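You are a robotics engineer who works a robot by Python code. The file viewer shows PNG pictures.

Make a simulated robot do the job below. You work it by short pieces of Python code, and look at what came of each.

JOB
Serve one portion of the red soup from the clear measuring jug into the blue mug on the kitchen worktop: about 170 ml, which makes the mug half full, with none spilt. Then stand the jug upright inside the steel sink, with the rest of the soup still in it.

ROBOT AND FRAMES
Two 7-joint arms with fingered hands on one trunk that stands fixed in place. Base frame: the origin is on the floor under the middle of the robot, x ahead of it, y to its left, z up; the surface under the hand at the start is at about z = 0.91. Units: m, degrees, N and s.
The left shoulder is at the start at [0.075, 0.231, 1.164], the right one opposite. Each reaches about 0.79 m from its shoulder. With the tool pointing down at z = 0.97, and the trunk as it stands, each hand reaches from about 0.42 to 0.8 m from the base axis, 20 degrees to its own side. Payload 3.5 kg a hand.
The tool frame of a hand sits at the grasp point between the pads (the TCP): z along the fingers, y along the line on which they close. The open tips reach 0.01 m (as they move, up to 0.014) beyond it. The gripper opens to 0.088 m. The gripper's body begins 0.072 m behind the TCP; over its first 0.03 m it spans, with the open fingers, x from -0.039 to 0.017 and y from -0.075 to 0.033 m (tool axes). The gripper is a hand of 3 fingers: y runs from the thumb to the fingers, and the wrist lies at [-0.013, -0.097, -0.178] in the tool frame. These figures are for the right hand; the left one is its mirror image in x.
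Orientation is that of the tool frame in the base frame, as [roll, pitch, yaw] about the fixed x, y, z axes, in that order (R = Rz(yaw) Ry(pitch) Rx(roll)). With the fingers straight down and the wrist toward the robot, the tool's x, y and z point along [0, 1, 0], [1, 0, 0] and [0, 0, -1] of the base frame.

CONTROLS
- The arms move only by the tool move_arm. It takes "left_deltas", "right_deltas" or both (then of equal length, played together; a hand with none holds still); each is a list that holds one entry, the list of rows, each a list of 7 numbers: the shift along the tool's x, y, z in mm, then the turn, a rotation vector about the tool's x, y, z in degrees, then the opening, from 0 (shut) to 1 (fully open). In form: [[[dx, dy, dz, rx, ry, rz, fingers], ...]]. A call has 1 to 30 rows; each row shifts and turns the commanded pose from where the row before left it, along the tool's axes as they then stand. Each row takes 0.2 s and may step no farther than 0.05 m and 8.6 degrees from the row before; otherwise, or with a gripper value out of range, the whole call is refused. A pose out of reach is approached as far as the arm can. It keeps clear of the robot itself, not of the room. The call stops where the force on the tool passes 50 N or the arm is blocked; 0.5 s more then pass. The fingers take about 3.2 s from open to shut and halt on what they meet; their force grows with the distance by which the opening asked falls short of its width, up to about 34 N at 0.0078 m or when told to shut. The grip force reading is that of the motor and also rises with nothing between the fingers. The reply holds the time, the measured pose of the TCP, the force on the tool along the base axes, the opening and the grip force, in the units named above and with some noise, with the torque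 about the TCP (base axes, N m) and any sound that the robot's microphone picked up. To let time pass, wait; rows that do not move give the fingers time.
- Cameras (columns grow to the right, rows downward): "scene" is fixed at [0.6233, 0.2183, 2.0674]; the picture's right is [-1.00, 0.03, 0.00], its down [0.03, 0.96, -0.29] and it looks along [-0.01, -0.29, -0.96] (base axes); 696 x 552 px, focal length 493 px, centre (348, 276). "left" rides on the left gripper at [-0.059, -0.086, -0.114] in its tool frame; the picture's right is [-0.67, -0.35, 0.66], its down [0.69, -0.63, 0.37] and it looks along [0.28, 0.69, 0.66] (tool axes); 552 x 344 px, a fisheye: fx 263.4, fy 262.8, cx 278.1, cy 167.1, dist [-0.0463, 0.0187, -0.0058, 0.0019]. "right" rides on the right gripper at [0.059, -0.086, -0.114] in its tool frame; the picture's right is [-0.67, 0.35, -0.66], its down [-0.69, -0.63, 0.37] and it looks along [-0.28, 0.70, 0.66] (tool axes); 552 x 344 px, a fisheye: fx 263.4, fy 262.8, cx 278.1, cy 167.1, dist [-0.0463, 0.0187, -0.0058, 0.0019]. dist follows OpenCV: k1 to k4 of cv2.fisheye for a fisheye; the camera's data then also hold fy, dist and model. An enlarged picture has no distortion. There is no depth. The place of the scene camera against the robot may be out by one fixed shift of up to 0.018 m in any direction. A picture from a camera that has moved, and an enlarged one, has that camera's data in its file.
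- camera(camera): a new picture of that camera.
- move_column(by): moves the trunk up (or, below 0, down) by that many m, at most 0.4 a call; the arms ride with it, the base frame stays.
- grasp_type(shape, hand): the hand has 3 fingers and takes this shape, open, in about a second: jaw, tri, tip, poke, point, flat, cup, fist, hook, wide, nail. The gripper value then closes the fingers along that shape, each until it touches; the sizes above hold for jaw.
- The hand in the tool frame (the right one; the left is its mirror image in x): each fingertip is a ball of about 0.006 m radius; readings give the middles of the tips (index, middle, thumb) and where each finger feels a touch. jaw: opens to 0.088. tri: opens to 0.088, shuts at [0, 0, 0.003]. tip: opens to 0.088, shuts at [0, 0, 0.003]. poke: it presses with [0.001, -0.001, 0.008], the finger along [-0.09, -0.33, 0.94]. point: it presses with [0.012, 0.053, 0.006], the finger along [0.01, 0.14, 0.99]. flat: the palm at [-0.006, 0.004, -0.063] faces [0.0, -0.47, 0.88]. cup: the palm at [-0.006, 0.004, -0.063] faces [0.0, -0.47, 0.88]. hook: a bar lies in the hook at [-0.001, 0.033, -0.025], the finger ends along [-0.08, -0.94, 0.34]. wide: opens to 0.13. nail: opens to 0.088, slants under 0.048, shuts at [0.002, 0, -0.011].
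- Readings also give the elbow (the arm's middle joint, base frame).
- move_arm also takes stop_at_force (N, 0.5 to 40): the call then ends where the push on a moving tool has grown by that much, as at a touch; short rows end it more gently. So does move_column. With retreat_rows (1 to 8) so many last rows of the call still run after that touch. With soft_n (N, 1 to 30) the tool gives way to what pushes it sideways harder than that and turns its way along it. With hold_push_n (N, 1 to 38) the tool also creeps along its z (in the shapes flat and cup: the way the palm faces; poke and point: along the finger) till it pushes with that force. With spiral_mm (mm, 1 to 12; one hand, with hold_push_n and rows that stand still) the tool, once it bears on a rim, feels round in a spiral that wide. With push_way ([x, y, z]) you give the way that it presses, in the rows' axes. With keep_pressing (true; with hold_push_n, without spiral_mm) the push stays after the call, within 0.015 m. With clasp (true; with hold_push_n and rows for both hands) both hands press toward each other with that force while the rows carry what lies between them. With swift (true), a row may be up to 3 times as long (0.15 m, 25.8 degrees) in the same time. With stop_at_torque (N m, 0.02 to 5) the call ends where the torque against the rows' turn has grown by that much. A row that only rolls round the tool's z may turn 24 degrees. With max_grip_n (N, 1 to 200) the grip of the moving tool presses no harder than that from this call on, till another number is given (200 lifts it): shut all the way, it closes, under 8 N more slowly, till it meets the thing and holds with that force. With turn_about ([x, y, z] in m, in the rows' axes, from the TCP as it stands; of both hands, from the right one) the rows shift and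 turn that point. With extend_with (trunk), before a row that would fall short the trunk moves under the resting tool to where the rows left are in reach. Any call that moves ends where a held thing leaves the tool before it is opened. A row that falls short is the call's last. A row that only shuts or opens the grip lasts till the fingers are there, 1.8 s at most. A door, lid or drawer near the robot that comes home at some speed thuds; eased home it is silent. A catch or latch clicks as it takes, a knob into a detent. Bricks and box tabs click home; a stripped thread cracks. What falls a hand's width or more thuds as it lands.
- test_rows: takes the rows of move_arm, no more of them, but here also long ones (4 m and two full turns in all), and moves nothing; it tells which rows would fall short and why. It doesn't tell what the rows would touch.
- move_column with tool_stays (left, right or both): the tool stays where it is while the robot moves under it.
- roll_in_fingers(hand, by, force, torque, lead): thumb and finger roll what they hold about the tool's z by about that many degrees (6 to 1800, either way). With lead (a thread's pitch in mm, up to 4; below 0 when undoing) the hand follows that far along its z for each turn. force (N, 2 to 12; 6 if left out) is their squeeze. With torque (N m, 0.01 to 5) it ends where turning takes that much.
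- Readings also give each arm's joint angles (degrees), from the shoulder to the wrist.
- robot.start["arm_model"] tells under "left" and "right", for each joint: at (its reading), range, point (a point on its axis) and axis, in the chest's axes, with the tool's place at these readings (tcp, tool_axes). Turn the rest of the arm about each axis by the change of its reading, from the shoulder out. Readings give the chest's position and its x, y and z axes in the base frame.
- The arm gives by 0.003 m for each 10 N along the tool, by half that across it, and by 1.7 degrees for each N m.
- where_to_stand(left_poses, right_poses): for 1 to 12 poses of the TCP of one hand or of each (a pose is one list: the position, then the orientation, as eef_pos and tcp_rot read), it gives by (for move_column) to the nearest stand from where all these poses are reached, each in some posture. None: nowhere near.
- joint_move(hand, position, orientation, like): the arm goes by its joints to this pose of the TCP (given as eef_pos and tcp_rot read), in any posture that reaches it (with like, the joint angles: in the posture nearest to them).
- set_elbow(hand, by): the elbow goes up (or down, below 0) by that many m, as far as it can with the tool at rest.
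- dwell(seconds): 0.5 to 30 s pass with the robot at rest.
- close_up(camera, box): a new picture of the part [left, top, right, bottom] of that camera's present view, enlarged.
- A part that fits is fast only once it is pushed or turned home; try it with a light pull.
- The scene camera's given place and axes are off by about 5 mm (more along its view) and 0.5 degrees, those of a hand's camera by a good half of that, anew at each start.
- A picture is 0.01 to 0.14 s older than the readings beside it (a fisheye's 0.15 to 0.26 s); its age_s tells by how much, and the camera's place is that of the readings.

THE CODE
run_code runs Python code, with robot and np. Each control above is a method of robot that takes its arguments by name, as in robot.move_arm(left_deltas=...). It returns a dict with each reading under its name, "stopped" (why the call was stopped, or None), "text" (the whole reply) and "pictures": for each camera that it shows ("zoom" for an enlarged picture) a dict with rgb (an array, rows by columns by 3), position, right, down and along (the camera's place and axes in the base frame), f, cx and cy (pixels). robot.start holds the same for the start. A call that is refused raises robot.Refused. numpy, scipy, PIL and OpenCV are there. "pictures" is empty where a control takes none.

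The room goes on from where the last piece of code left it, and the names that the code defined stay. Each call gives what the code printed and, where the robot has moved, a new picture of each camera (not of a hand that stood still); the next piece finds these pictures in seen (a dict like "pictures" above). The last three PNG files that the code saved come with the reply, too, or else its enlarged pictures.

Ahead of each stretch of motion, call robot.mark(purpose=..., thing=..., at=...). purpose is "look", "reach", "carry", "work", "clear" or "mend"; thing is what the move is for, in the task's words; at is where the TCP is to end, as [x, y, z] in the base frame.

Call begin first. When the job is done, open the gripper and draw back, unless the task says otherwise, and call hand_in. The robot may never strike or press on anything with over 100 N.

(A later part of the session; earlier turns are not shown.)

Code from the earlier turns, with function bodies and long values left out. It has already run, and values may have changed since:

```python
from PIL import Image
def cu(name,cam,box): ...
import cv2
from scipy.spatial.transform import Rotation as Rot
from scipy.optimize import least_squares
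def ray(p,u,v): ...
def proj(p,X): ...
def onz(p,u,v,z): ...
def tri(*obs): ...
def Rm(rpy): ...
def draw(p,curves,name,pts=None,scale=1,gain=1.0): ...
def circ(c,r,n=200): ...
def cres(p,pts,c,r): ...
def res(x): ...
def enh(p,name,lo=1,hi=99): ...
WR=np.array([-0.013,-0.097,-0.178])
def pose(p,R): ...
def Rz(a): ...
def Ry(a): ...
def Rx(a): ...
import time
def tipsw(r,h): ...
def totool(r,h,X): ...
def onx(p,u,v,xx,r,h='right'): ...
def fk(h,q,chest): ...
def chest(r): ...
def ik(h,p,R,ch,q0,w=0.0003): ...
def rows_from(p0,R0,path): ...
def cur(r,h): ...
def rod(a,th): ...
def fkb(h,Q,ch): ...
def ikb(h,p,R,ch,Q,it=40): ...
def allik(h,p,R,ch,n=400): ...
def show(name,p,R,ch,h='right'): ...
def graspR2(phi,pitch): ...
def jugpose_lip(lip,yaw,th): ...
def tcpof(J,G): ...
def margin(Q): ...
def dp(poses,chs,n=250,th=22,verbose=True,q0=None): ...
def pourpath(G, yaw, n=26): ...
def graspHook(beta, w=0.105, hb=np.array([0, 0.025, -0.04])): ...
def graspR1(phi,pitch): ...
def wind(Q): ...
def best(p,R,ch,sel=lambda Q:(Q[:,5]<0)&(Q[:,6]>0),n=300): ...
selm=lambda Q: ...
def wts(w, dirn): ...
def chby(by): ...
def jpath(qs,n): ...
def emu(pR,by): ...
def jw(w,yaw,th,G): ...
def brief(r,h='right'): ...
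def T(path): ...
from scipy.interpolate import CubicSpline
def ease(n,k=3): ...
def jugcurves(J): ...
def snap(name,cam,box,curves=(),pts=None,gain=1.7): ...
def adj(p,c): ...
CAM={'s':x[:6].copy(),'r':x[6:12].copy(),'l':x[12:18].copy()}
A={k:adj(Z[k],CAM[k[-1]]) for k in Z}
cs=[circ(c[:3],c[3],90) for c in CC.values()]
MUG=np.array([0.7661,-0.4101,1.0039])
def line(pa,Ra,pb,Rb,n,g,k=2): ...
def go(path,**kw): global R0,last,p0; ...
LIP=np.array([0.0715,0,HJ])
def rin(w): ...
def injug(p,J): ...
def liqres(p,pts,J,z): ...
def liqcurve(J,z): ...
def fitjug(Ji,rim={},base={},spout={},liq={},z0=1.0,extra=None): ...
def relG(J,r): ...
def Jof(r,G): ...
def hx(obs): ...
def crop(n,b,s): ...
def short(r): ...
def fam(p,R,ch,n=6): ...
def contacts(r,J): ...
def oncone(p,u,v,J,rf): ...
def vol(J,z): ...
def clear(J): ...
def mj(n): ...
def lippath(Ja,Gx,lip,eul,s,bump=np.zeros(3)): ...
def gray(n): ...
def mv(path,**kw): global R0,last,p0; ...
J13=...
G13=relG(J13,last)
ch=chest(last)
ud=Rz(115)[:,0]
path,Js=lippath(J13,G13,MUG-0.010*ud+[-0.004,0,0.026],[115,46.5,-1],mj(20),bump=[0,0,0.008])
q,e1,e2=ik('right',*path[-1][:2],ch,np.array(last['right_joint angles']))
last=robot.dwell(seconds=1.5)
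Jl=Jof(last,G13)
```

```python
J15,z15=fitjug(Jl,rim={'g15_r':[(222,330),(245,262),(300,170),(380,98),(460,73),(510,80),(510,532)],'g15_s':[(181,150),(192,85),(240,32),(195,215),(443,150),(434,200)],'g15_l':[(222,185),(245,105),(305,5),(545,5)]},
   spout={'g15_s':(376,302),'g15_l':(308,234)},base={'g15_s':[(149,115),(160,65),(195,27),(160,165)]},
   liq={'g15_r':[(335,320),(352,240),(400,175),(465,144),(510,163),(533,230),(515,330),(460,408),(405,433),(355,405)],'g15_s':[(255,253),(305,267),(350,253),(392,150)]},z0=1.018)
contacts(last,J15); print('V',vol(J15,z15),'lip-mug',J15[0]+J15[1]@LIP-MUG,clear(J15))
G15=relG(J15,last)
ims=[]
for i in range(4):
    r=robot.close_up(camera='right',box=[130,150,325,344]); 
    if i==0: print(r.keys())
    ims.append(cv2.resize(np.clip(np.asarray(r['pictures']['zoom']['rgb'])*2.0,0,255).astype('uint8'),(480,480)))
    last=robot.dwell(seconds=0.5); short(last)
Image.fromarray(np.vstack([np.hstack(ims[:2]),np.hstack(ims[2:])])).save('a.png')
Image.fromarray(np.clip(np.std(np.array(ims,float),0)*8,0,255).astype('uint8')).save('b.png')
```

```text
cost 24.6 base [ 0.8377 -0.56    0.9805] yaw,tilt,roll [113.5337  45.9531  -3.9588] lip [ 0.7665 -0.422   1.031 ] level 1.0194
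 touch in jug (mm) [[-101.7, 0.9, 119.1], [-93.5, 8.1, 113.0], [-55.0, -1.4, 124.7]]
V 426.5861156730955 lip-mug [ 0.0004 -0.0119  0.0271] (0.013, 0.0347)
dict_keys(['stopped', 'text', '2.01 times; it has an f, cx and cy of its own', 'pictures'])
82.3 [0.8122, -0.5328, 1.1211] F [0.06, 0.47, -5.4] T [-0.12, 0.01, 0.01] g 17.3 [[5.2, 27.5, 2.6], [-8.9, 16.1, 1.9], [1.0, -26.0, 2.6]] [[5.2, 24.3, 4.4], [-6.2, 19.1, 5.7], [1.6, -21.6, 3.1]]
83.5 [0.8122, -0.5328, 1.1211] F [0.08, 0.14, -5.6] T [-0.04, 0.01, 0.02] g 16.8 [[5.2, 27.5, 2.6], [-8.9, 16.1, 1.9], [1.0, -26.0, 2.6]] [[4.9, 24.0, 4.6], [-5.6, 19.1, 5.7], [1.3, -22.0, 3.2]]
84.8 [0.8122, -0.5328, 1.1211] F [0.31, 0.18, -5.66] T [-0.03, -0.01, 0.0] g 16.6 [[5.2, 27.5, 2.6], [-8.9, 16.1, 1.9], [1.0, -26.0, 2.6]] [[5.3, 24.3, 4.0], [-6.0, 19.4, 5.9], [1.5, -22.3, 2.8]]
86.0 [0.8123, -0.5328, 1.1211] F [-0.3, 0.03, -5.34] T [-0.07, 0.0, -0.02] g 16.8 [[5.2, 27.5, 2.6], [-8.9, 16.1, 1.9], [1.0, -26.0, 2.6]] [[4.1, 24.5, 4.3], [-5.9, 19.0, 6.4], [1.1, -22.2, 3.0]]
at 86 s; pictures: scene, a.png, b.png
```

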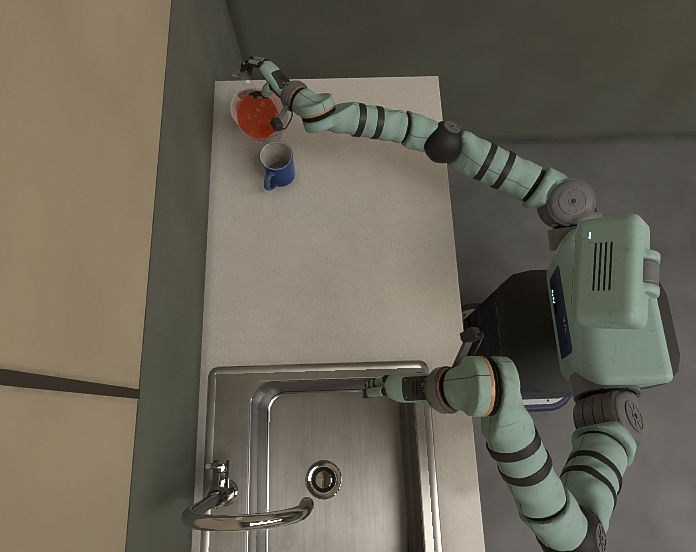

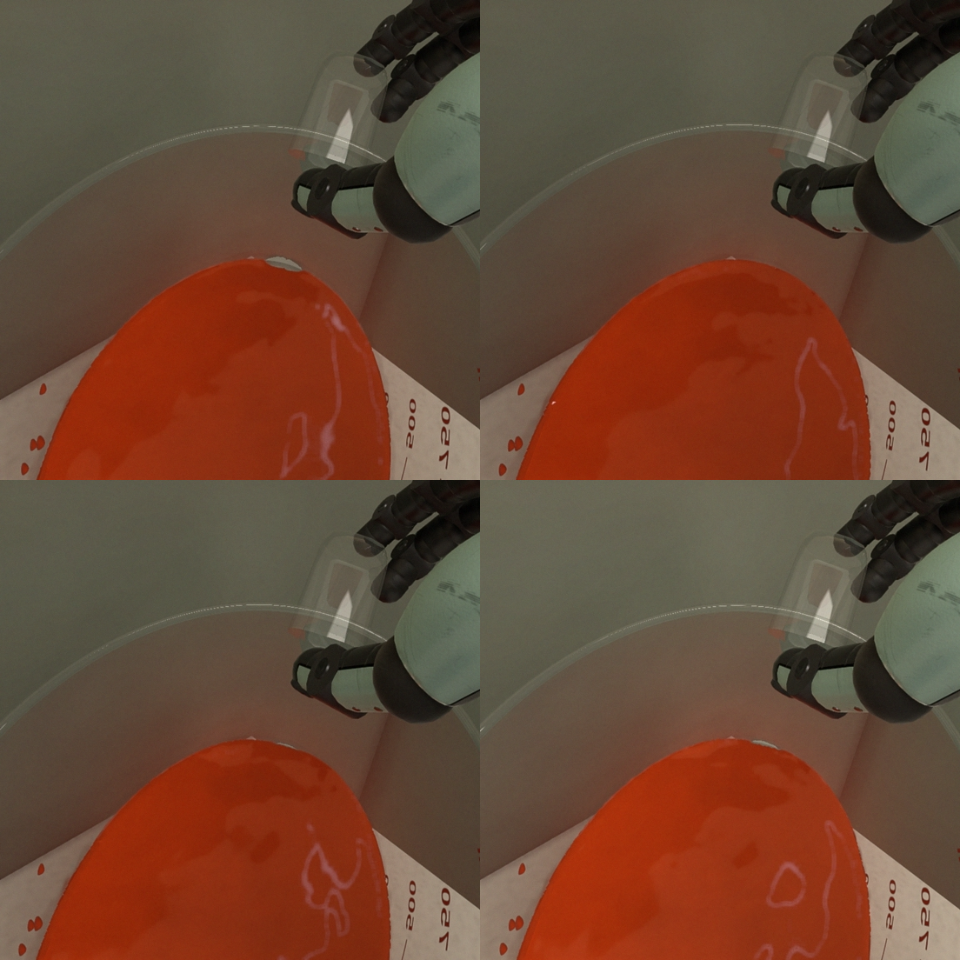

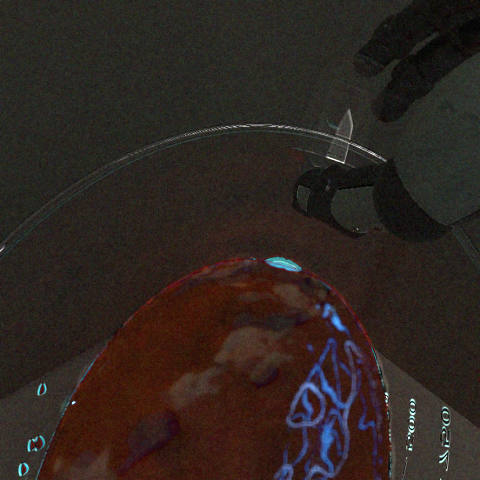

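```python
p0,R0=cur(last,'right'); Jc=Jof(last,G15); ud=Rz(114)[:,0]
path,Js=lippath(Jc,G15,MUG-0.008*ud+[0,0,0.021],[116,57.3,-4],mj(25))
print([clear(J) for J in Js[::4]],clear(Js[-1]))
print([ik('right',*path[i][:2],ch,np.array(last['right_joint angles']))[0][3].round(1) for i in (6,12,24)])
robot.mark(purpose="work",thing="red soup into the blue mug",at=list(map(float,path[-1][0])))
mv(path)
Jl=Jof(last,G15)
snap('p16_l','left',[462,0,530,25],[])
snap('p16_s','scene',[215,85,325,195],[])
last=robot.dwell(seconds=1.0); short(last)
snap('m16_s','scene',[240,125,320,205],[]);
```

```text
[(0.013, 0.0347), (0.013, 0.0355), (0.0131, 0.039), (0.0132, 0.0448), (0.0133, 0.0504), (0.0134, 0.0535), (0.0134, 0.054)] (0.0134, 0.054)
[np.float64(33.7), np.float64(40.2), np.float64(46.0)]
92.6 [0.8093, -0.5077, 1.1363] F [0.5, -0.5, -5.0] T [0.01, 0.06, 0.03] g 17.1 [[5.2, 27.5, 2.6], [-8.9, 16.1, 1.9], [1.0, -26.0, 2.6]] [[4.7, 24.1, 4.1], [-4.4, 18.9, 6.1], [1.4, -22.6, 3.4]]
95.2 [0.8093, -0.5075, 1.1362] F [-0.02, 0.05, -5.48] T [0.03, 0.02, 0.0] g 17.2 [[5.2, 27.5, 2.6], [-8.9, 16.1, 1.9], [0.1, -26.3, 3.1]] [[5.2, 24.1, 4.1], [-4.3, 19.0, 5.7], [0.1, -22.4, 2.5]]
at 96 s; pictures: scene, right, p16_l.png, p16_s.png, m16_s.png
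```

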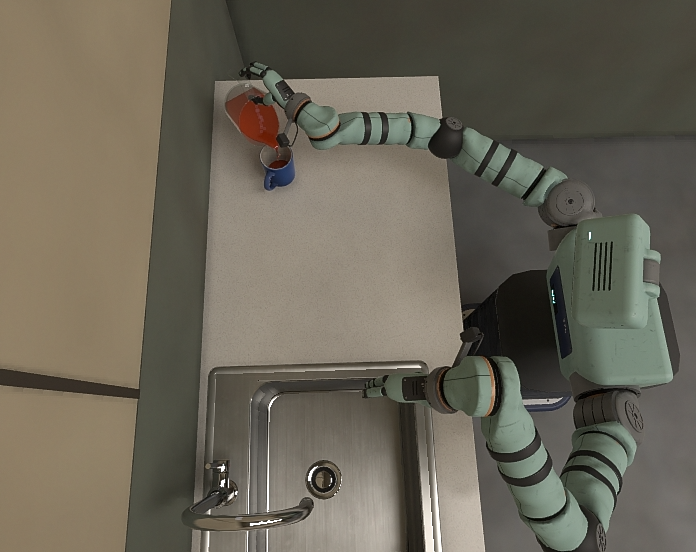

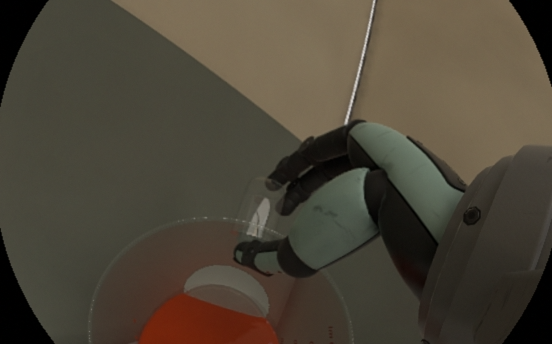

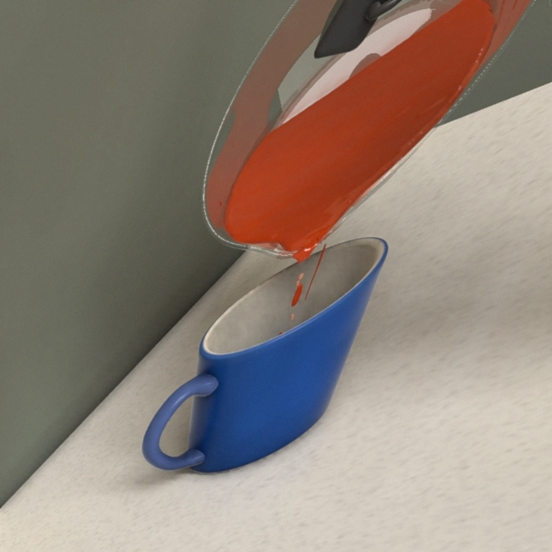

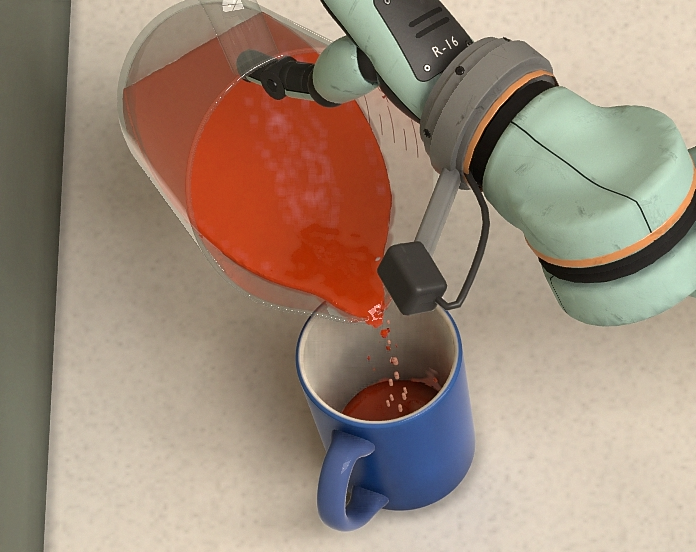

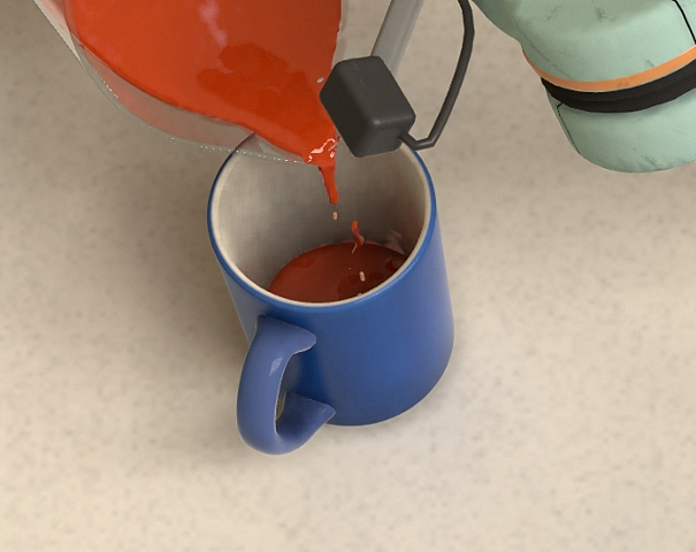

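```python
from scipy.ndimage import map_coordinates
ZF=0.918
def rmug(z): return 0.0337+(z-ZF)*0.0025/0.086
def vmug(z): a,b=rmug(ZF),rmug(z); return np.pi*(z-ZF)*(a*a+a*b+b*b)/3*1e6
def level(P):
    im=np.asarray(P['rgb']).astype(float); red=(im[...,0]-im[...,1])/(im[...,0]+im[...,1]+6); zs=np.arange(0.9185,0.99,0.00025); out=[]
    for a in np.radians([-35,-41,-47,-53,-59,-65,-71,-100,-107,-114]):
        uv=proj(P,np.stack([MUG[0]+rmug(zs)*np.cos(a),MUG[1]+rmug(zs)*np.sin(a),zs],1))
        v=map_coordinates(red,[uv[:,1],uv[:,0]],order=1)>0.28
        out.append(zs[np.argmax(np.cumsum(np.where(v,1,-1.3)))])
    return float(np.median(out)),np.array(out)
z16,o16=level(A['m16_s']); print('check',z16,vmug(z16),o16)
def meas():
    P=adj(robot.close_up(camera='scene',box=[240,125,320,205])['pictures']['zoom'],CAM['s']); z,o=level(P); LOG.append((time.time(),vmug(z),P)); return vmug(z)
LOG=[]; th=57.3; lipP=MUG-0.004*ud+[0.001,0,0.0195]
def tilt(to,n,lip=None):
    global th
    pth,_=lippath(Jof((p0,R0),G15),G15,lipP if lip is None else lip,[116,to,-4],mj(n)); mv(pth); th=to
assert 0.92<z16<0.928
v=meas(); print('V',round(v))
tilt(th+min(3.5,(125-v)/24),10)
vp=None; done=False
for it in range(16):
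    v=meas(); dv=0 if vp is None else v-vp; print(' tilt',round(th,1),'V',round(v,1),'dv',round(dv,1))
    if v+max(dv,0)*1.0>=163: done=True; break
    if vp is not None and dv<7 and v+3*max(dv,0)<150 and th<66.5:
        tilt(th+float(np.clip((160-v-3*max(dv,0))/26,0.4,2.0)),6); vp=None
    else:
        last=robot.dwell(seconds=0.5); vp=v
if done:
    tilt(th-6,10,lipP+[0,0,0.002]); last=robot.dwell(seconds=1.5); short(last); print('final',meas())
t=[cv2.resize(np.clip(np.asarray(LOG[i][2]['rgb'])*1.6,0,255).astype('uint8'),(348,276)) for i in np.linspace(0,len(LOG)-1,6).astype(int)]
Image.fromarray(np.vstack([np.hstack(t[:3]),np.hstack(t[3:])])).save('a.png')
snap('p17_l','left',[462,0,530,25],[]); snap('m17_s','scene',[240,125,320,205],[]);
```

```text
check 0.9247499999999993 24.223656951144783 [0.9257 0.9257 0.9255 0.9252 0.925  0.9245 0.924  0.9242 0.9232 0.9235]
V 31
102.8 [0.8053, -0.4954, 1.141] F [0.6, -0.1, -4.7] T [0.03, 0.07, 0.01] g 17.1 [[5.2, 27.5, 2.6], [-8.9, 16.1, 1.9], [0.2, -26.7, 2.8]] [[5.5, 23.9, 3.8], [-4.9, 19.1, 7.0], [2.0, -21.9, 3.2]]
 tilt 60.8 V 53.3 dv 0
 tilt 60.8 V 63.8 dv 10.5
 tilt 60.8 V 73.5 dv 9.7
 tilt 60.8 V 80.5 dv 6.9
108.4 [0.8054, -0.4947, 1.1434] F [0.4, -0.2, -4.4] T [0.03, 0.09, 0.01] g 17.4 [[7.6, 25.7, 3.2], [-8.7, 17.9, 1.9], [-0.2, -25.9, 3.4]] [[6.4, 22.9, 3.7], [-4.5, 18.3, 5.6], [0.9, -22.8, 2.9]]
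 tilt 62.8 V 93.0 dv 0
 tilt 62.8 V 111.7 dv 18.7
 tilt 62.8 V 117.8 dv 6.1
113.3 [0.8038, -0.4922, 1.1451] F [-0.3, -0.8, -4.5] T [0.02, 0.09, 0.0] g 17.0 [[7.6, 25.7, 3.2], [-9.5, 17.4, 1.9], [2.4, -25.8, 2.8]] [[5.5, 22.2, 3.2], [-4.7, 19.1, 6.1], [3.4, -22.1, 2.9]]
 tilt 63.7 V 126.8 dv 0
 tilt 63.7 V 136.3 dv 9.5
 tilt 63.7 V 140.1 dv 3.8
 tilt 63.7 V 145.3 dv 5.2
 tilt 63.7 V 149.6 dv 4.3
 tilt 63.7 V 156.3 dv 6.7
122.6 [0.81, -0.5029, 1.1384] F [0.1, -0.6, -3.7] T [0.02, 0.03, -0.01] g 17.2 [[6.5, 25.9, 3.2], [-9.1, 15.9, 0.8], [2.2, -26.2, 3.0]] [[6.2, 23.1, 3.8], [-5.1, 18.4, 4.1], [1.8, -23.5, 3.1]]
124.3 [0.81, -0.5029, 1.1382] F [0.07, -0.04, -3.81] T [0.03, 0.03, 0.01] g 16.9 [[6.5, 25.9, 3.2], [-8.5, 17.0, 2.0], [0.4, -25.5, 2.7]] [[5.6, 22.5, 3.4], [-5.5, 18.9, 5.0], [1.3, -21.6, 3.1]]
final 156.30329905689615
at 125 s; pictures: scene, right, a.png, p17_l.png, m17_s.png
```

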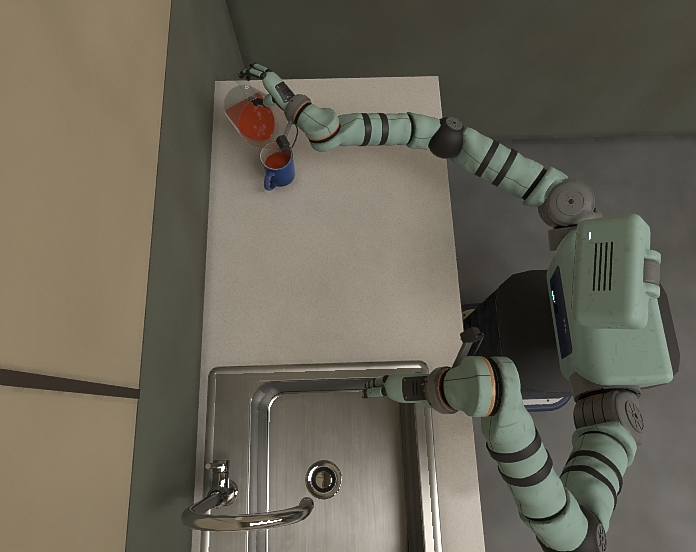

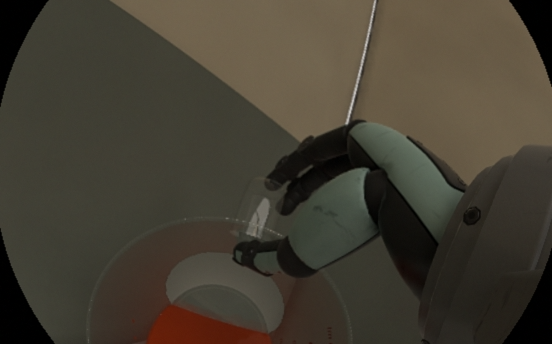

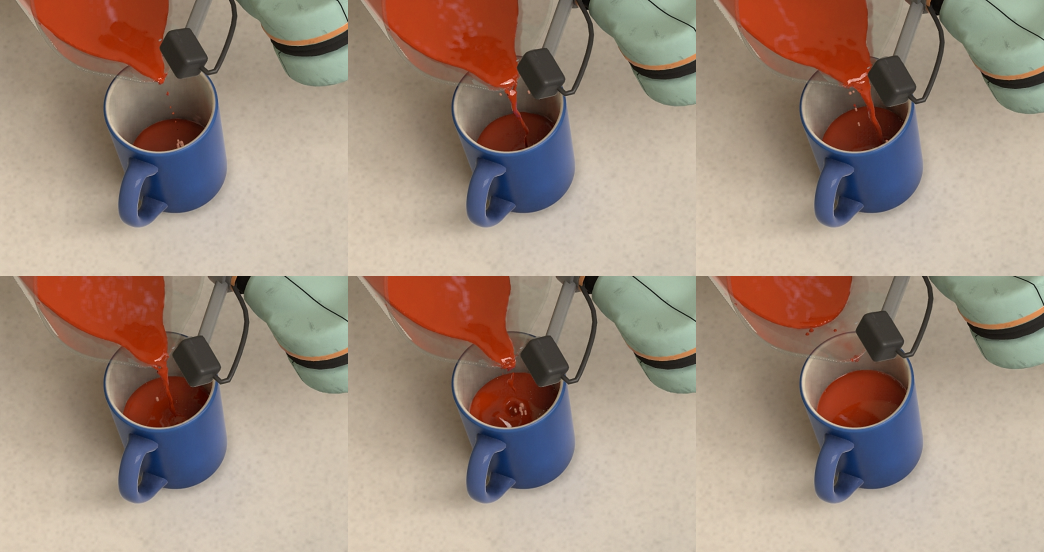

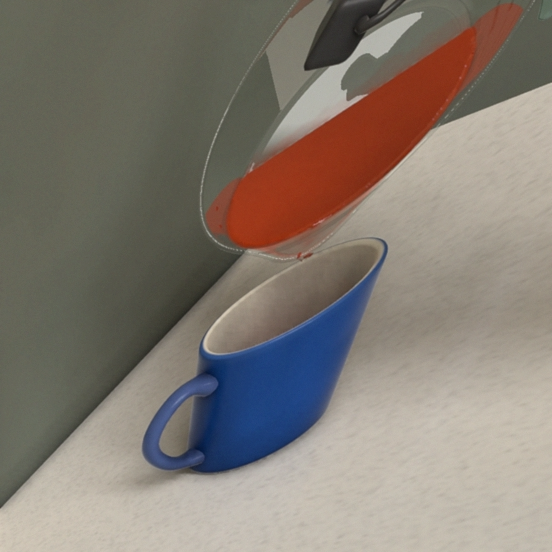

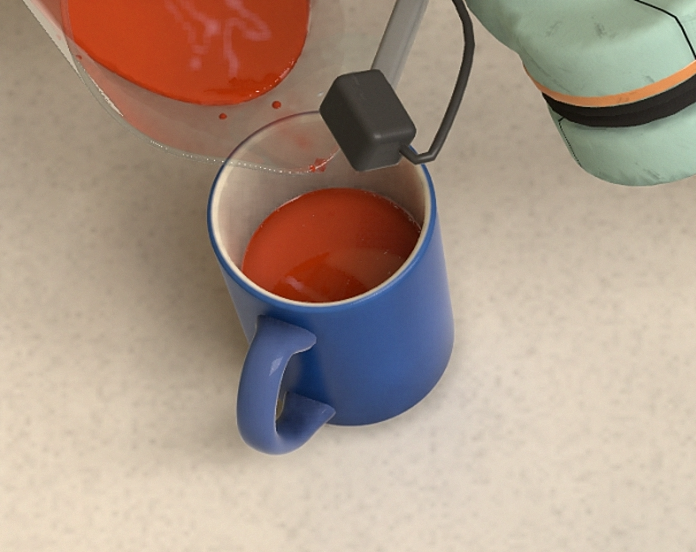

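```python
last=robot.dwell(seconds=4); short(last)
Jl=Jof(last,G15)
snap('g18_r','right',[20,130,360,344],[]); snap('g18_s','scene',[205,70,315,180],[])
P=snap('m18_s','scene',[254,136,300,180],[],gain=1.9)
z,o=level(P); print(z,vmug(z),o)
def rededge(P,c,angs,rmax):
    im=np.asarray(P['rgb']).astype(float); red=(im[...,0]-im[...,1])/(im[...,0]+im[...,1]+6); out=[]
    for a in np.radians(angs):
        rs=np.arange(0,rmax,0.5); u=c[0]+rs*np.cos(a); v=c[1]+rs*np.sin(a)
        k=np.argmax(np.cumsum(np.where(map_coordinates(red,[v,u],order=1)>0.33,1,-1.3))); out.append((u[k],v[k]))
    return out
pts=rededge(A['m17_s'],(335,250),np.arange(172,342,6),110)
s=least_squares(lambda x:cres(A['m17_s'],pts,np.r_[x[2],MUG[1],x[0]],x[1])*1000,[0.96,0.035,MUG[0]],loss='soft_l1'); print('level,r,x',s.x,np.abs(s.fun).mean(),vmug(s.x[0]))
```

```text
129.4 [0.81, -0.5028, 1.1382] F [-0.03, 0.03, -3.86] T [0.02, 0.03, 0.01] g 16.9 [[4.7, 26.5, 2.5], [-8.5, 17.0, 2.0], [0.4, -25.5, 2.7]] [[4.7, 23.5, 4.1], [-4.7, 18.9, 6.1], [0.8, -21.1, 3.0]]
0.9602499999999954 156.30329905689615 [0.9612 0.961  0.961  0.9602 0.96   0.96   0.9605 0.9602 0.9602 0.96  ]
level,r,x [0.9614 0.034  0.7668] 0.14974938804872343 160.72992644318316
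at 130 s; pictures: scene, g18_r.png, g18_s.png, m18_s.png
```

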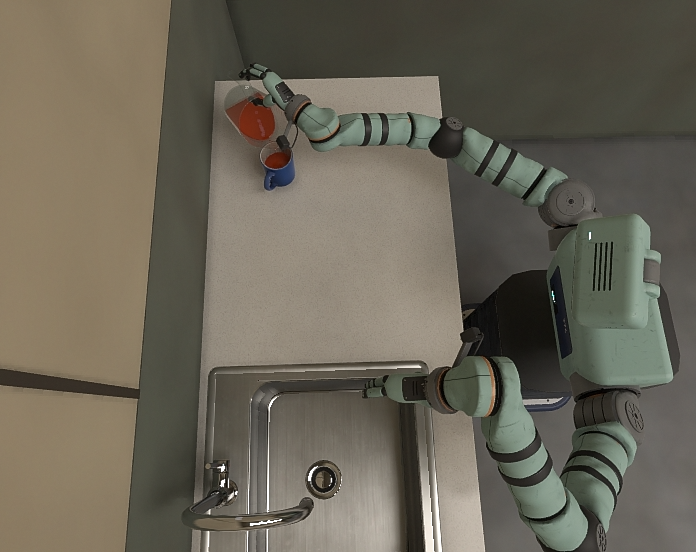

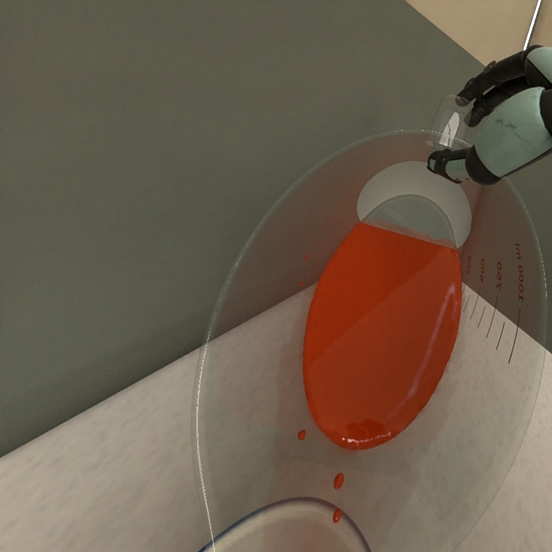

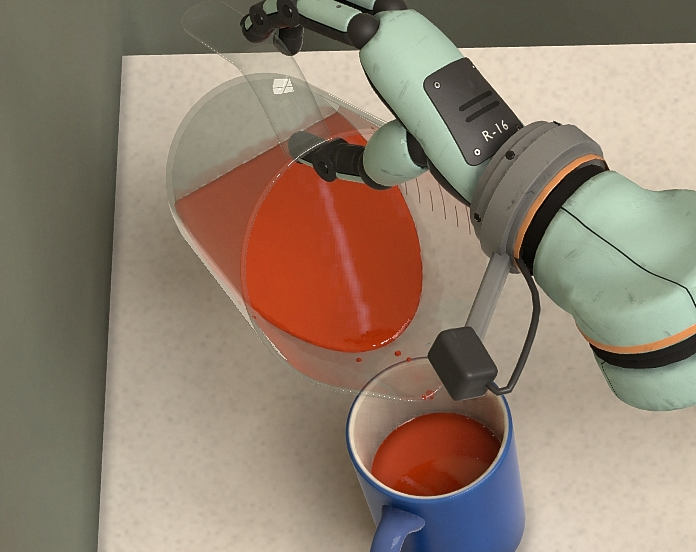

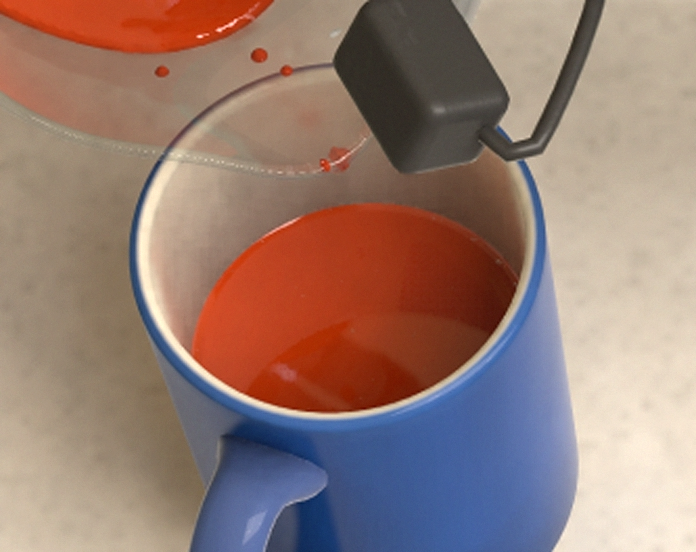

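```python
J18,z18=fitjug(Jl,rim={'g18_r':[(200,345),(225,275),(275,200),(340,148),(400,128),(430,130),(543,270),(544,350),(514,440)],'g18_s':[(241,270),(252,205),(285,155),(256,330),(300,378)],'p17_l':[(200,200),(222,115),(290,5),(548,5)]},
   spout={'g18_s':(428,398),'p17_l':(303,258)},base={'g18_s':[(167,175),(180,120),(220,84),(265,72),(180,225)]},
   liq={'g18_r':[(303,350),(316,290),(345,240),(461,290),(447,350),(405,422),(355,450),(315,415)],'g18_s':[(290,338),(350,353),(400,333),(423,265),(405,190)]},z0=1.015)
contacts(last,J18); print('V left',vol(J18,z18),'poured',427-vol(J18,z18))
print('floor line',[J18[1].T@(onz(A[n],*uv,z18)-J18[0]) for n,uv in [('g18_r',(365,224)),('g18_r',(450,248)),('g18_s',(185,198)),('g18_s',(330,115))]])
# residual of the same fit before the pour, for comparison
print('before',vol(J15,z15))
draw(A['g18_r'],jugcurves(J18)+[liqcurve(J18,z18)],'a',gain=1.8); draw(A['g18_s'],jugcurves(J18)+[liqcurve(J18,z18)],'b',gain=1.6)
for nm,uv in (('1000',(515,335)),('750',(493,315)),('500',(478,300))): print(nm,oncone(A['g18_r'],*uv,J18,lambda w:rin(w)+0.0022))
```

```text
cost 24.6 base [ 0.8487 -0.5515  1.0064] yaw,tilt,roll [121.2872  56.7366  -0.5106] lip [ 0.7635 -0.4138  1.0272] level 1.0205
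 touch in jug (mm) [[-100.2, 4.6, 119.9], [-93.8, 11.1, 114.4], [-55.7, 1.2, 124.0]]
V left 240.2525833911993 poured 186.7474166088007
floor line [array([-0.0125, -0.0428,  0.0062]), array([-0.0137,  0.0406,  0.0051]), array([-0.0122, -0.0419,  0.0068]), array([-0.0138,  0.0414,  0.005 ])]
before 426.5861156730955
1000 [0.0125 0.0569 0.1247]
750 [0.0114 0.0554 0.0986]
500 [0.0096 0.0539 0.0726]
at 130 s; pictures: a.png, b.png
```

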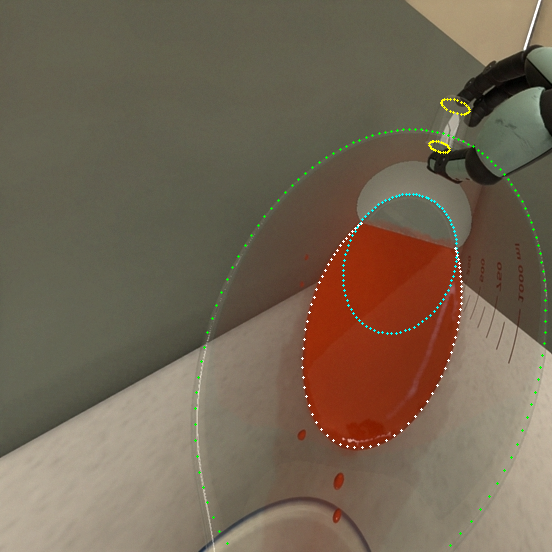

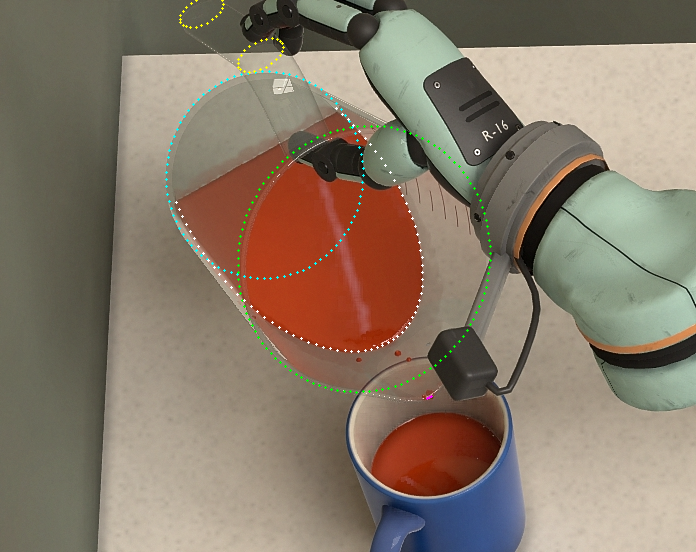

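```python
snap('h18_r','right',[215,150,325,275],[],gain=2.2)
t=[crop(n,(170,70,400,300),460) for n in ('h6_r','h11_r','h13_r','h18_r')]
Image.fromarray(np.vstack([np.hstack(t[:2]),np.hstack(t[2:])])).save('a.png')
snap('k18_r','right',[240,165,300,225],jugcurves(J18),gain=2.8)
snap('k18_s','scene',[222,55,272,100],[],gain=2.2);
```

```text
at 130 s; pictures: a.png, k18_r.png, k18_s.png
```

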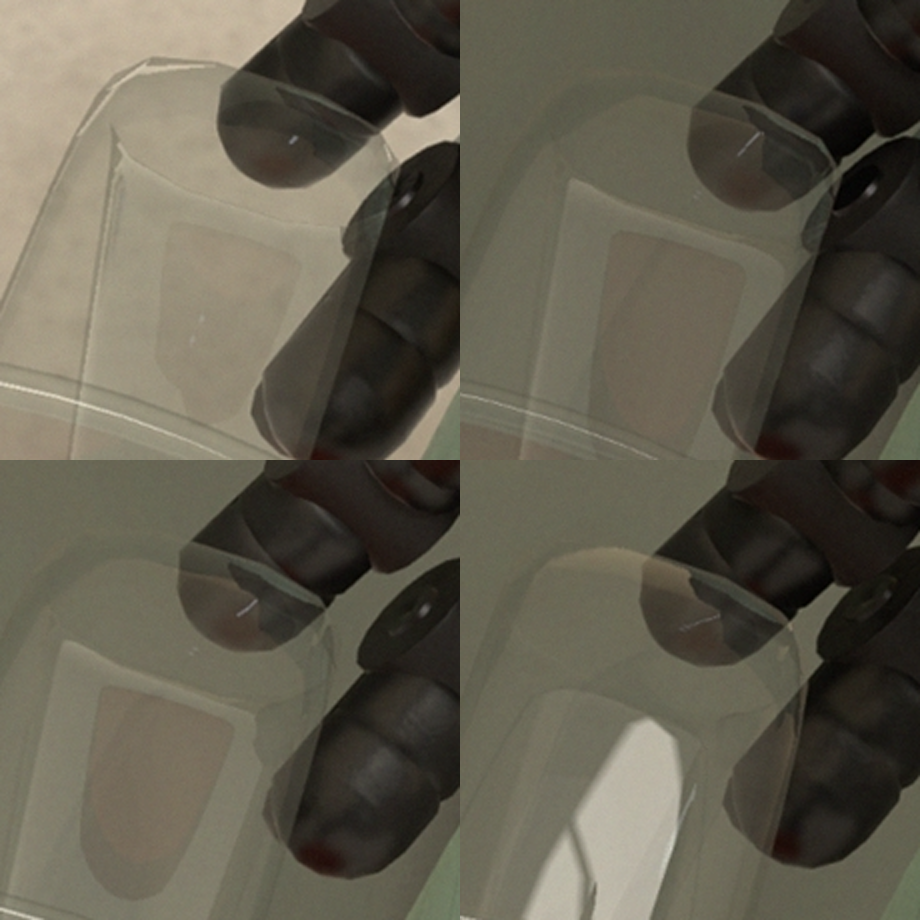

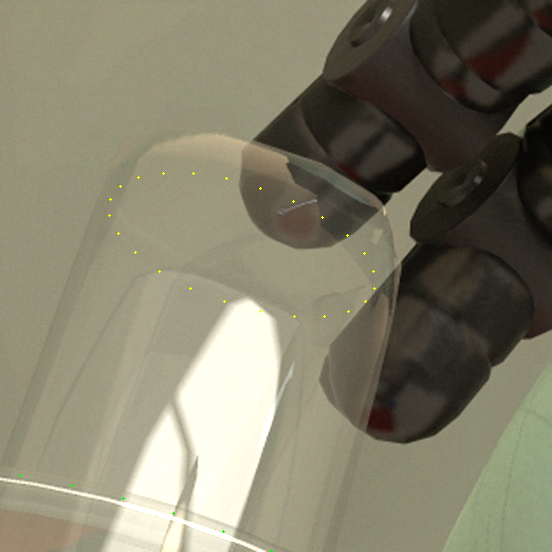

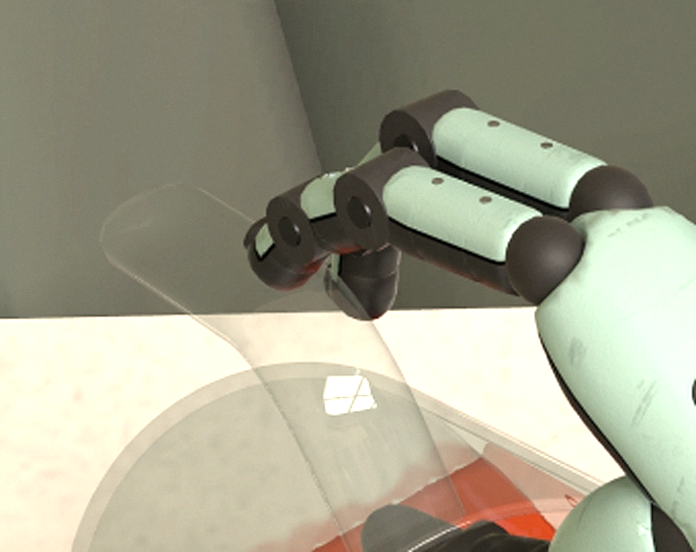

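```python
G18=relG(J18,last); p0,R0=cur(last,'right'); ch=chest(last)
Re=Rz(126)@Ry(8); lipE=np.array([0.605,-0.385,0.945])+Re@LIP
s=mj(30); e0=Rot.from_matrix(J18[1]).as_euler('ZYX',degrees=True); l0=J18[0]+J18[1]@LIP
key=np.array([np.r_[l0,e0],[0.745,-0.420,1.042,118,45,0],[0.675,-0.420,1.058,118,31,0],[0.598,-0.375,1.070,122,17,0],np.r_[lipE,126,8,0]])
K=CubicSpline([0,0.2,0.48,0.77,1],key)(s)
Js=[(lambda R:(k[:3]-R@LIP,R))(Rot.from_euler('ZYX',k[3:],degrees=True).as_matrix()) for k in K]; path=[(*tcpof(J,G18),0) for J in Js]
print([clear(J) for J in Js[::2]]); print(np.round(K[::3],3))
def track(path,h='right'):
    q=np.array(last[h+'_joint angles']); out=[]
    for p,R,_ in path:
        q,e1,e2=ik(h,p,R,ch,q); out.append(np.r_[q,e1*1000,fk(h,q,ch)[2][3]*1000])
    return np.round(out)
tr=track(path); print(tr[2::3])
if min(clear(J)[0] for J in Js)>0.012 and tr[:,7].max()<1 and tr[:,3].min()>25:
    robot.mark(purpose="carry",thing="clear measuring jug",at=[0.63,0.19,0.862])
    mv(path); print(last['right_joint angles'],last['right_elbow']); Jl=Jof(last,G18)
    snap('h19_r','right',[215,150,325,275],[],tipsw(last,'right'),gain=2.2)
    snap('g19_r','right',[60,130,360,344],jugcurves(Jl))
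    snap('g19_s','scene',[205,75,395,215],jugcurves(Jl))
```

```text
[(0.0134, 0.0548), (0.0136, 0.0543), (0.0141, 0.0528), (0.015, 0.0499), (0.0155, 0.0459), (0.0155, 0.0415), (0.0164, 0.0371), (0.0184, 0.0327), (0.0217, 0.0286), (0.0307, 0.0262), (0.0435, 0.0257), (0.0567, 0.0263), (0.0667, 0.0273), (0.0667, 0.0279), (0.0665, 0.0281)]
[[  0.764  -0.414   1.027 121.281  56.721  -0.51 ]
 [  0.764  -0.414   1.028 120.931  55.763  -0.446]
 [  0.761  -0.415   1.033 119.693  52.045  -0.235]
 [  0.746  -0.42    1.042 118.041  45.24   -0.005]
 [  0.706  -0.424   1.052 117.429  36.444   0.038]
 [  0.651  -0.412   1.062 118.888  26.735  -0.014]
 [  0.602  -0.379   1.069 121.682  17.835  -0.002]
 [  0.571  -0.344   1.075 124.154  11.855   0.01 ]
 [  0.556  -0.32    1.079 125.527   8.945   0.005]
 [  0.552  -0.312   1.08  125.969   8.061   0.   ]]
[[  92.   57.  -49.   47.   11.  -60.  114.    0.  367. -395. 1082.]
 [  94.   56.  -49.   44.   14.  -60.  112.    0.  370. -389. 1087.]
 [  95.   56.  -47.   41.   21.  -62.  107.    0.  371. -387. 1094.]
 [  92.   61.  -41.   47.   32.  -71.  104.    0.  355. -411. 1093.]
 [  85.   69.  -34.   61.   48.  -84.  106.    0.  324. -449. 1085.]
 [  79.   75.  -29.   74.   65.  -97.  112.    0.  295. -475. 1082.]
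 [  76.   78.  -27.   83.   78. -105.  120.    0.  278. -486. 1083.]
 [  75.   79.  -27.   89.   86. -110.  125.    0.  273. -489. 1085.]
 [  75.   80.  -27.   91.   89. -112.  128.    0.  273. -489. 1086.]
 [  76.   80.  -27.   91.   89. -112.  128.    0.  273. -489. 1086.]]
136.6 [0.634, -0.4371, 1.0775] F [0.3, 0.4, -4.3] T [-0.21, -0.09, -0.06] g 17.1 [[5.4, 26.8, 2.9], [-8.5, 17.0, 2.0], [0.9, -25.7, 3.0]] [[5.3, 23.6, 3.8], [-5.2, 19.4, 4.9], [0.7, -22.6, 3.5]]
[75.6, 80.2, -27.0, 91.5, 89.8, -112.7, 128.5] [0.2702, -0.4906, 1.086]
at 137 s; pictures: scene, right, h19_r.png, g19_r.png, g19_s.png
```

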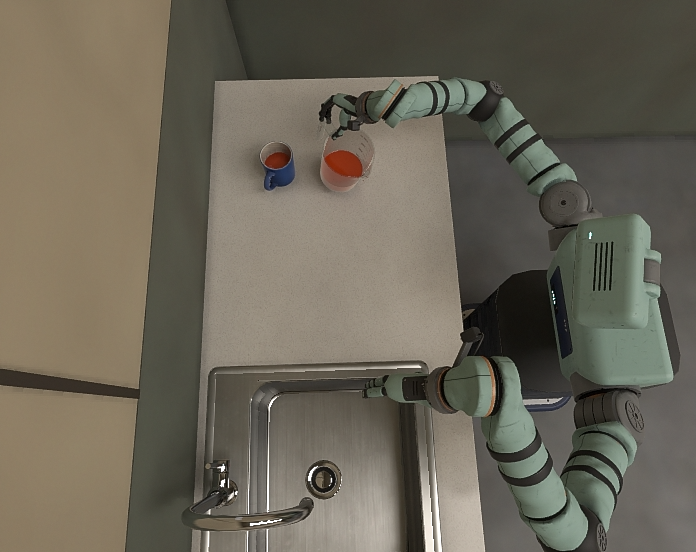

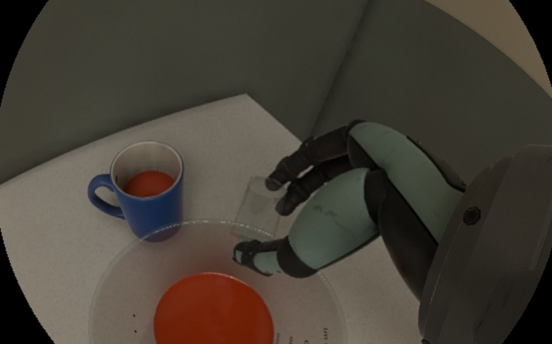

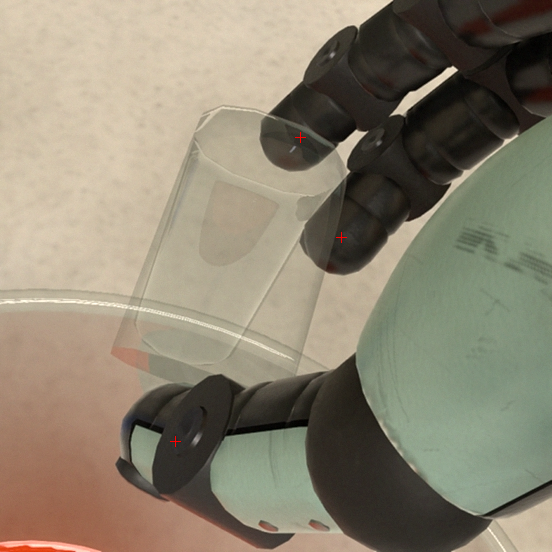

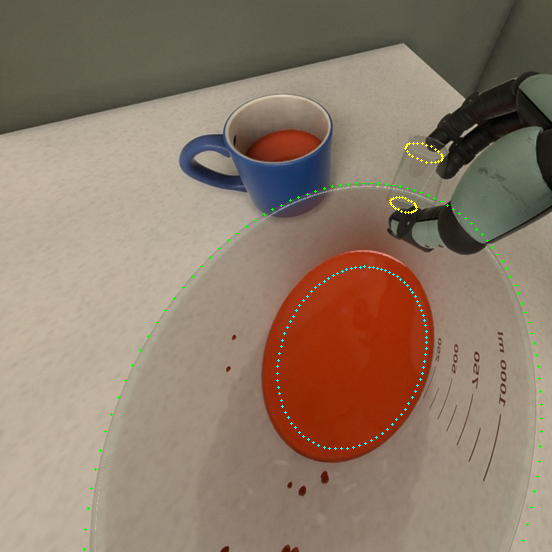

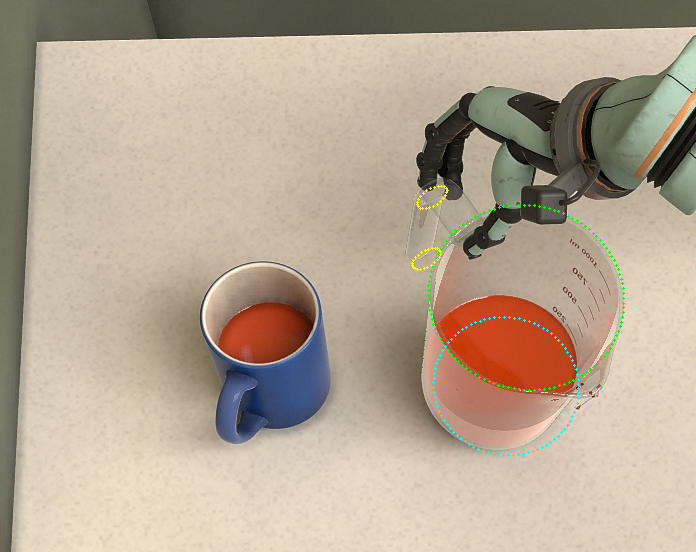

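```python
J19,z19=fitjug(Jl,rim={'g19_r':[(90,530),(98,440),(135,345),(195,272),(290,202),(355,183),(385,185),(535,380),(534,460)],'g19_s':[(427,295),(442,245),(490,209),(600,232),(624,295),(615,345)]},
   base={'g19_s':[(421,378),(438,425),(497,452),(535,440)]},spout={'g19_s':(597,396)},
   liq={'g19_r':[(262,375),(278,310),(315,266),(365,250),(415,272),(435,335),(420,400),(375,452),(330,462),(280,435)],'g19_s':[(440,322),(497,295),(550,315),(579,370),(500,431)]},z0=0.98,extra=hx({'h19_r':(280,114)}))
contacts(last,J19); print('V left',vol(J19,z19),'poured',427-vol(J19,z19))
G19=relG(J19,last); p0,R0=cur(last,'right'); ch=chest(last)
P=snap('m19_r','right',[85,135,195,245],cs[3:]+[circ(np.r_[MUG[:2],0.961],0.0345)])
print('rim',[onz(A['sink_s'],*pt,0.912)[:2] for pt in [(250,155),(450,149),(568,205),(590,545)]],[onz(A['sink_l'],*pt,0.912)[:2] for pt in [(325,262),(337,280),(341,295),(335,310),(320,322)]])
print('floor',[onz(A['sink_s'],*pt,0.74)[:2] for pt in [(260,181),(450,176),(535,230),(552,545)]])
def jpathk(J,Gx,keys,ts,s):
    k0=np.r_[J[0],Rot.from_matrix(J[1]).as_euler('ZYX',degrees=True)]; K=CubicSpline(ts,np.array([k0]+keys))(s)
    Js=[(k[:3],Rot.from_euler('ZYX',k[3:],degrees=True).as_matrix()) for k in K]; return [(*tcpof(J,Gx),0) for J in Js],Js
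for yaw in (155,170):
    pa,Ja=jpathk(J19,G19,[[0.615,-0.07,0.95,138,8,0],[0.565,0.215,0.95,yaw,7,0]],[0,0.5,1],mj(30))
    pb,Jb=jpathk(Ja[-1],G19,[[0.565,0.215,0.738,yaw,2,0]],[0,1],mj(15))
    print(yaw,pb[-1][0],pb[-1][0]+pb[-1][1]@WR); print(track(pa+pb)[5::3]); fam(*pb[-1][:2],ch,5)
snap('sink2_l','left',[260,120,480,344],[circ([0.565,0.215,0.74],0.05),circ([0.565,0.215,0.912],0.06)]);
```

```text
cost 22.3 base [ 0.6137 -0.3903  0.944 ] yaw,tilt,roll [125.1709  11.8617  -2.0839] lip [ 0.5516 -0.3115  1.0729] level 0.9808
 touch in jug (mm) [[-100.1, 3.2, 115.5], [-93.7, 11.4, 110.9], [-54.2, 0.4, 121.7]]
V left 262.6483398857725 poured 164.3516601142275
rim [array([0.7685, 0.1178]), array([0.5702, 0.1176]), array([0.4566, 0.1747]), array([0.4565, 0.4738])] [array([0.5032, 0.1235]), array([0.4833, 0.1277]), array([0.4702, 0.1357]), array([0.4618, 0.1517]), array([0.4594, 0.1731])]
floor [array([0.7793, 0.1334]), array([0.5642, 0.134 ]), array([0.4713, 0.1956]), array([0.4721, 0.512 ])]
155 [0.6278 0.1792 0.8613] [0.5172 0.1489 1.029 ]
[[  79.   77.  -30.   92.   90. -116.  132.    0.  288. -479. 1085.]
 [  85.   70.  -35.   94.   94. -124.  141.    0.  319. -453. 1088.]
 [  94.   59.  -42.   93.   98. -131.  152.    0.  361. -401. 1098.]
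 [ 103.   44.  -49.   86.  100. -134.  159.    0.  397. -322. 1112.]
 [ 110.   28.  -51.   74.   96. -132.  158.    0.  409. -231. 1122.]
 [ 115.   14.  -52.   60.   89. -124.  151.    0.  397. -154. 1132.]
 [ 120.    5.  -52.   47.   85. -116.  143.    0.  376. -104. 1141.]
 [ 123.    1.  -52.   41.   83. -112.  139.    0.  363.  -81. 1146.]
 [ 123.    0.  -52.   39.   83. -111.  139.    0.  360.  -77. 1147.]
 [ 122.    1.  -53.   41.   83. -111.  140.    0.  364.  -80. 1140.]
 [ 115.    2.  -56.   47.   80. -109.  143.    0.  377.  -93. 1106.]
 [ 106.    1.  -61.   50.   74. -101.  144.    0.  384. -103. 1060.]
 [ 101.   -0.  -64.   48.   70.  -94.  142.    0.  381. -104. 1032.]
 [ 101.   -1.  -64.   48.   69.  -93.  142.    0.  380. -103. 1027.]]
    [  85.  -21.   -9.   47.   15. -101.  119.] [ 0.325 -0.052  0.958] [0.517 0.149 1.029]
    [  92.   -7.  -43.   47.   50. -100.  135.] [ 0.365 -0.091  0.989] [0.517 0.149 1.029]
    [106.   1. -76.  48.  79. -87. 144.] [ 0.384 -0.104  1.051] [0.517 0.149 1.029]
    [ 122.    0. -110.   48.  106.  -67.  143.] [ 0.37  -0.083  1.114] [0.517 0.149 1.029]
    [ 135.  -10. -144.   47.  145.  -47.  129.] [ 0.331 -0.036  1.144] [0.517 0.149 1.029]
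170 [0.6349 0.1966 0.8613] [0.536  0.1388 1.029 ]
[[  79.   77.  -30.   92.   91. -117.  133.    0.  288. -479. 1086.]
 [  86.   70.  -36.   94.   94. -125.  144.    0.  319. -453. 1090.]
 [  95.   59.  -43.   93.   99. -133.  155.    0.  362. -400. 1101.]
 [ 103.   44.  -49.   86.  100. -135.  159.    0.  398. -322. 1111.]
 [ 108.   28.  -49.   74.   93. -128.  152.    0.  410. -233. 1116.]
 [ 114.   15.  -49.   60.   85. -117.  138.    0.  400. -160. 1125.]
 [ 118.    6.  -49.   47.   81. -106.  126.    0.  381. -111. 1135.]
 [ 121.    2.  -49.   40.   80. -101.  119.    0.  369.  -88. 1140.]
 [ 122.    1.  -49.   39.   80. -100.  118.    0.  366.  -85. 1141.]
 [ 120.    2.  -49.   40.   79.  -99.  119.    0.  370.  -88. 1134.]
 [ 113.    2.  -52.   46.   76.  -97.  122.    0.  380.  -99. 1100.]
 [ 105.    1.  -57.   47.   71.  -89.  122.    0.  384. -105. 1055.]
 [ 100.   -1.  -60.   44.   67.  -82.  119.    0.  380. -102. 1028.]
 [ 100.   -2.  -60.   43.   66.  -81.  119.    0.  379. -101. 1024.]]
    [ 87. -21.  -4.  42.  15. -89.  98.] [ 0.33  -0.052  0.969] [0.536 0.139 1.029]
    [ 93.  -8. -39.  43.  48. -88. 113.] [ 0.364 -0.088  0.992] [0.536 0.139 1.029]
    [105.   1. -74.  43.  78. -75. 121.] [ 0.383 -0.103  1.048] [0.536 0.139 1.029]
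    [ 120.    0. -109.   43.  107.  -56.  120.] [ 0.373 -0.085  1.104] [0.536 0.139 1.029]
    [ 132.   -9. -144.   43.  150.  -39.  105.] [ 0.341 -0.044  1.132] [0.536 0.139 1.029]
at 137 s; pictures: m19_r.png, sink2_l.png
```

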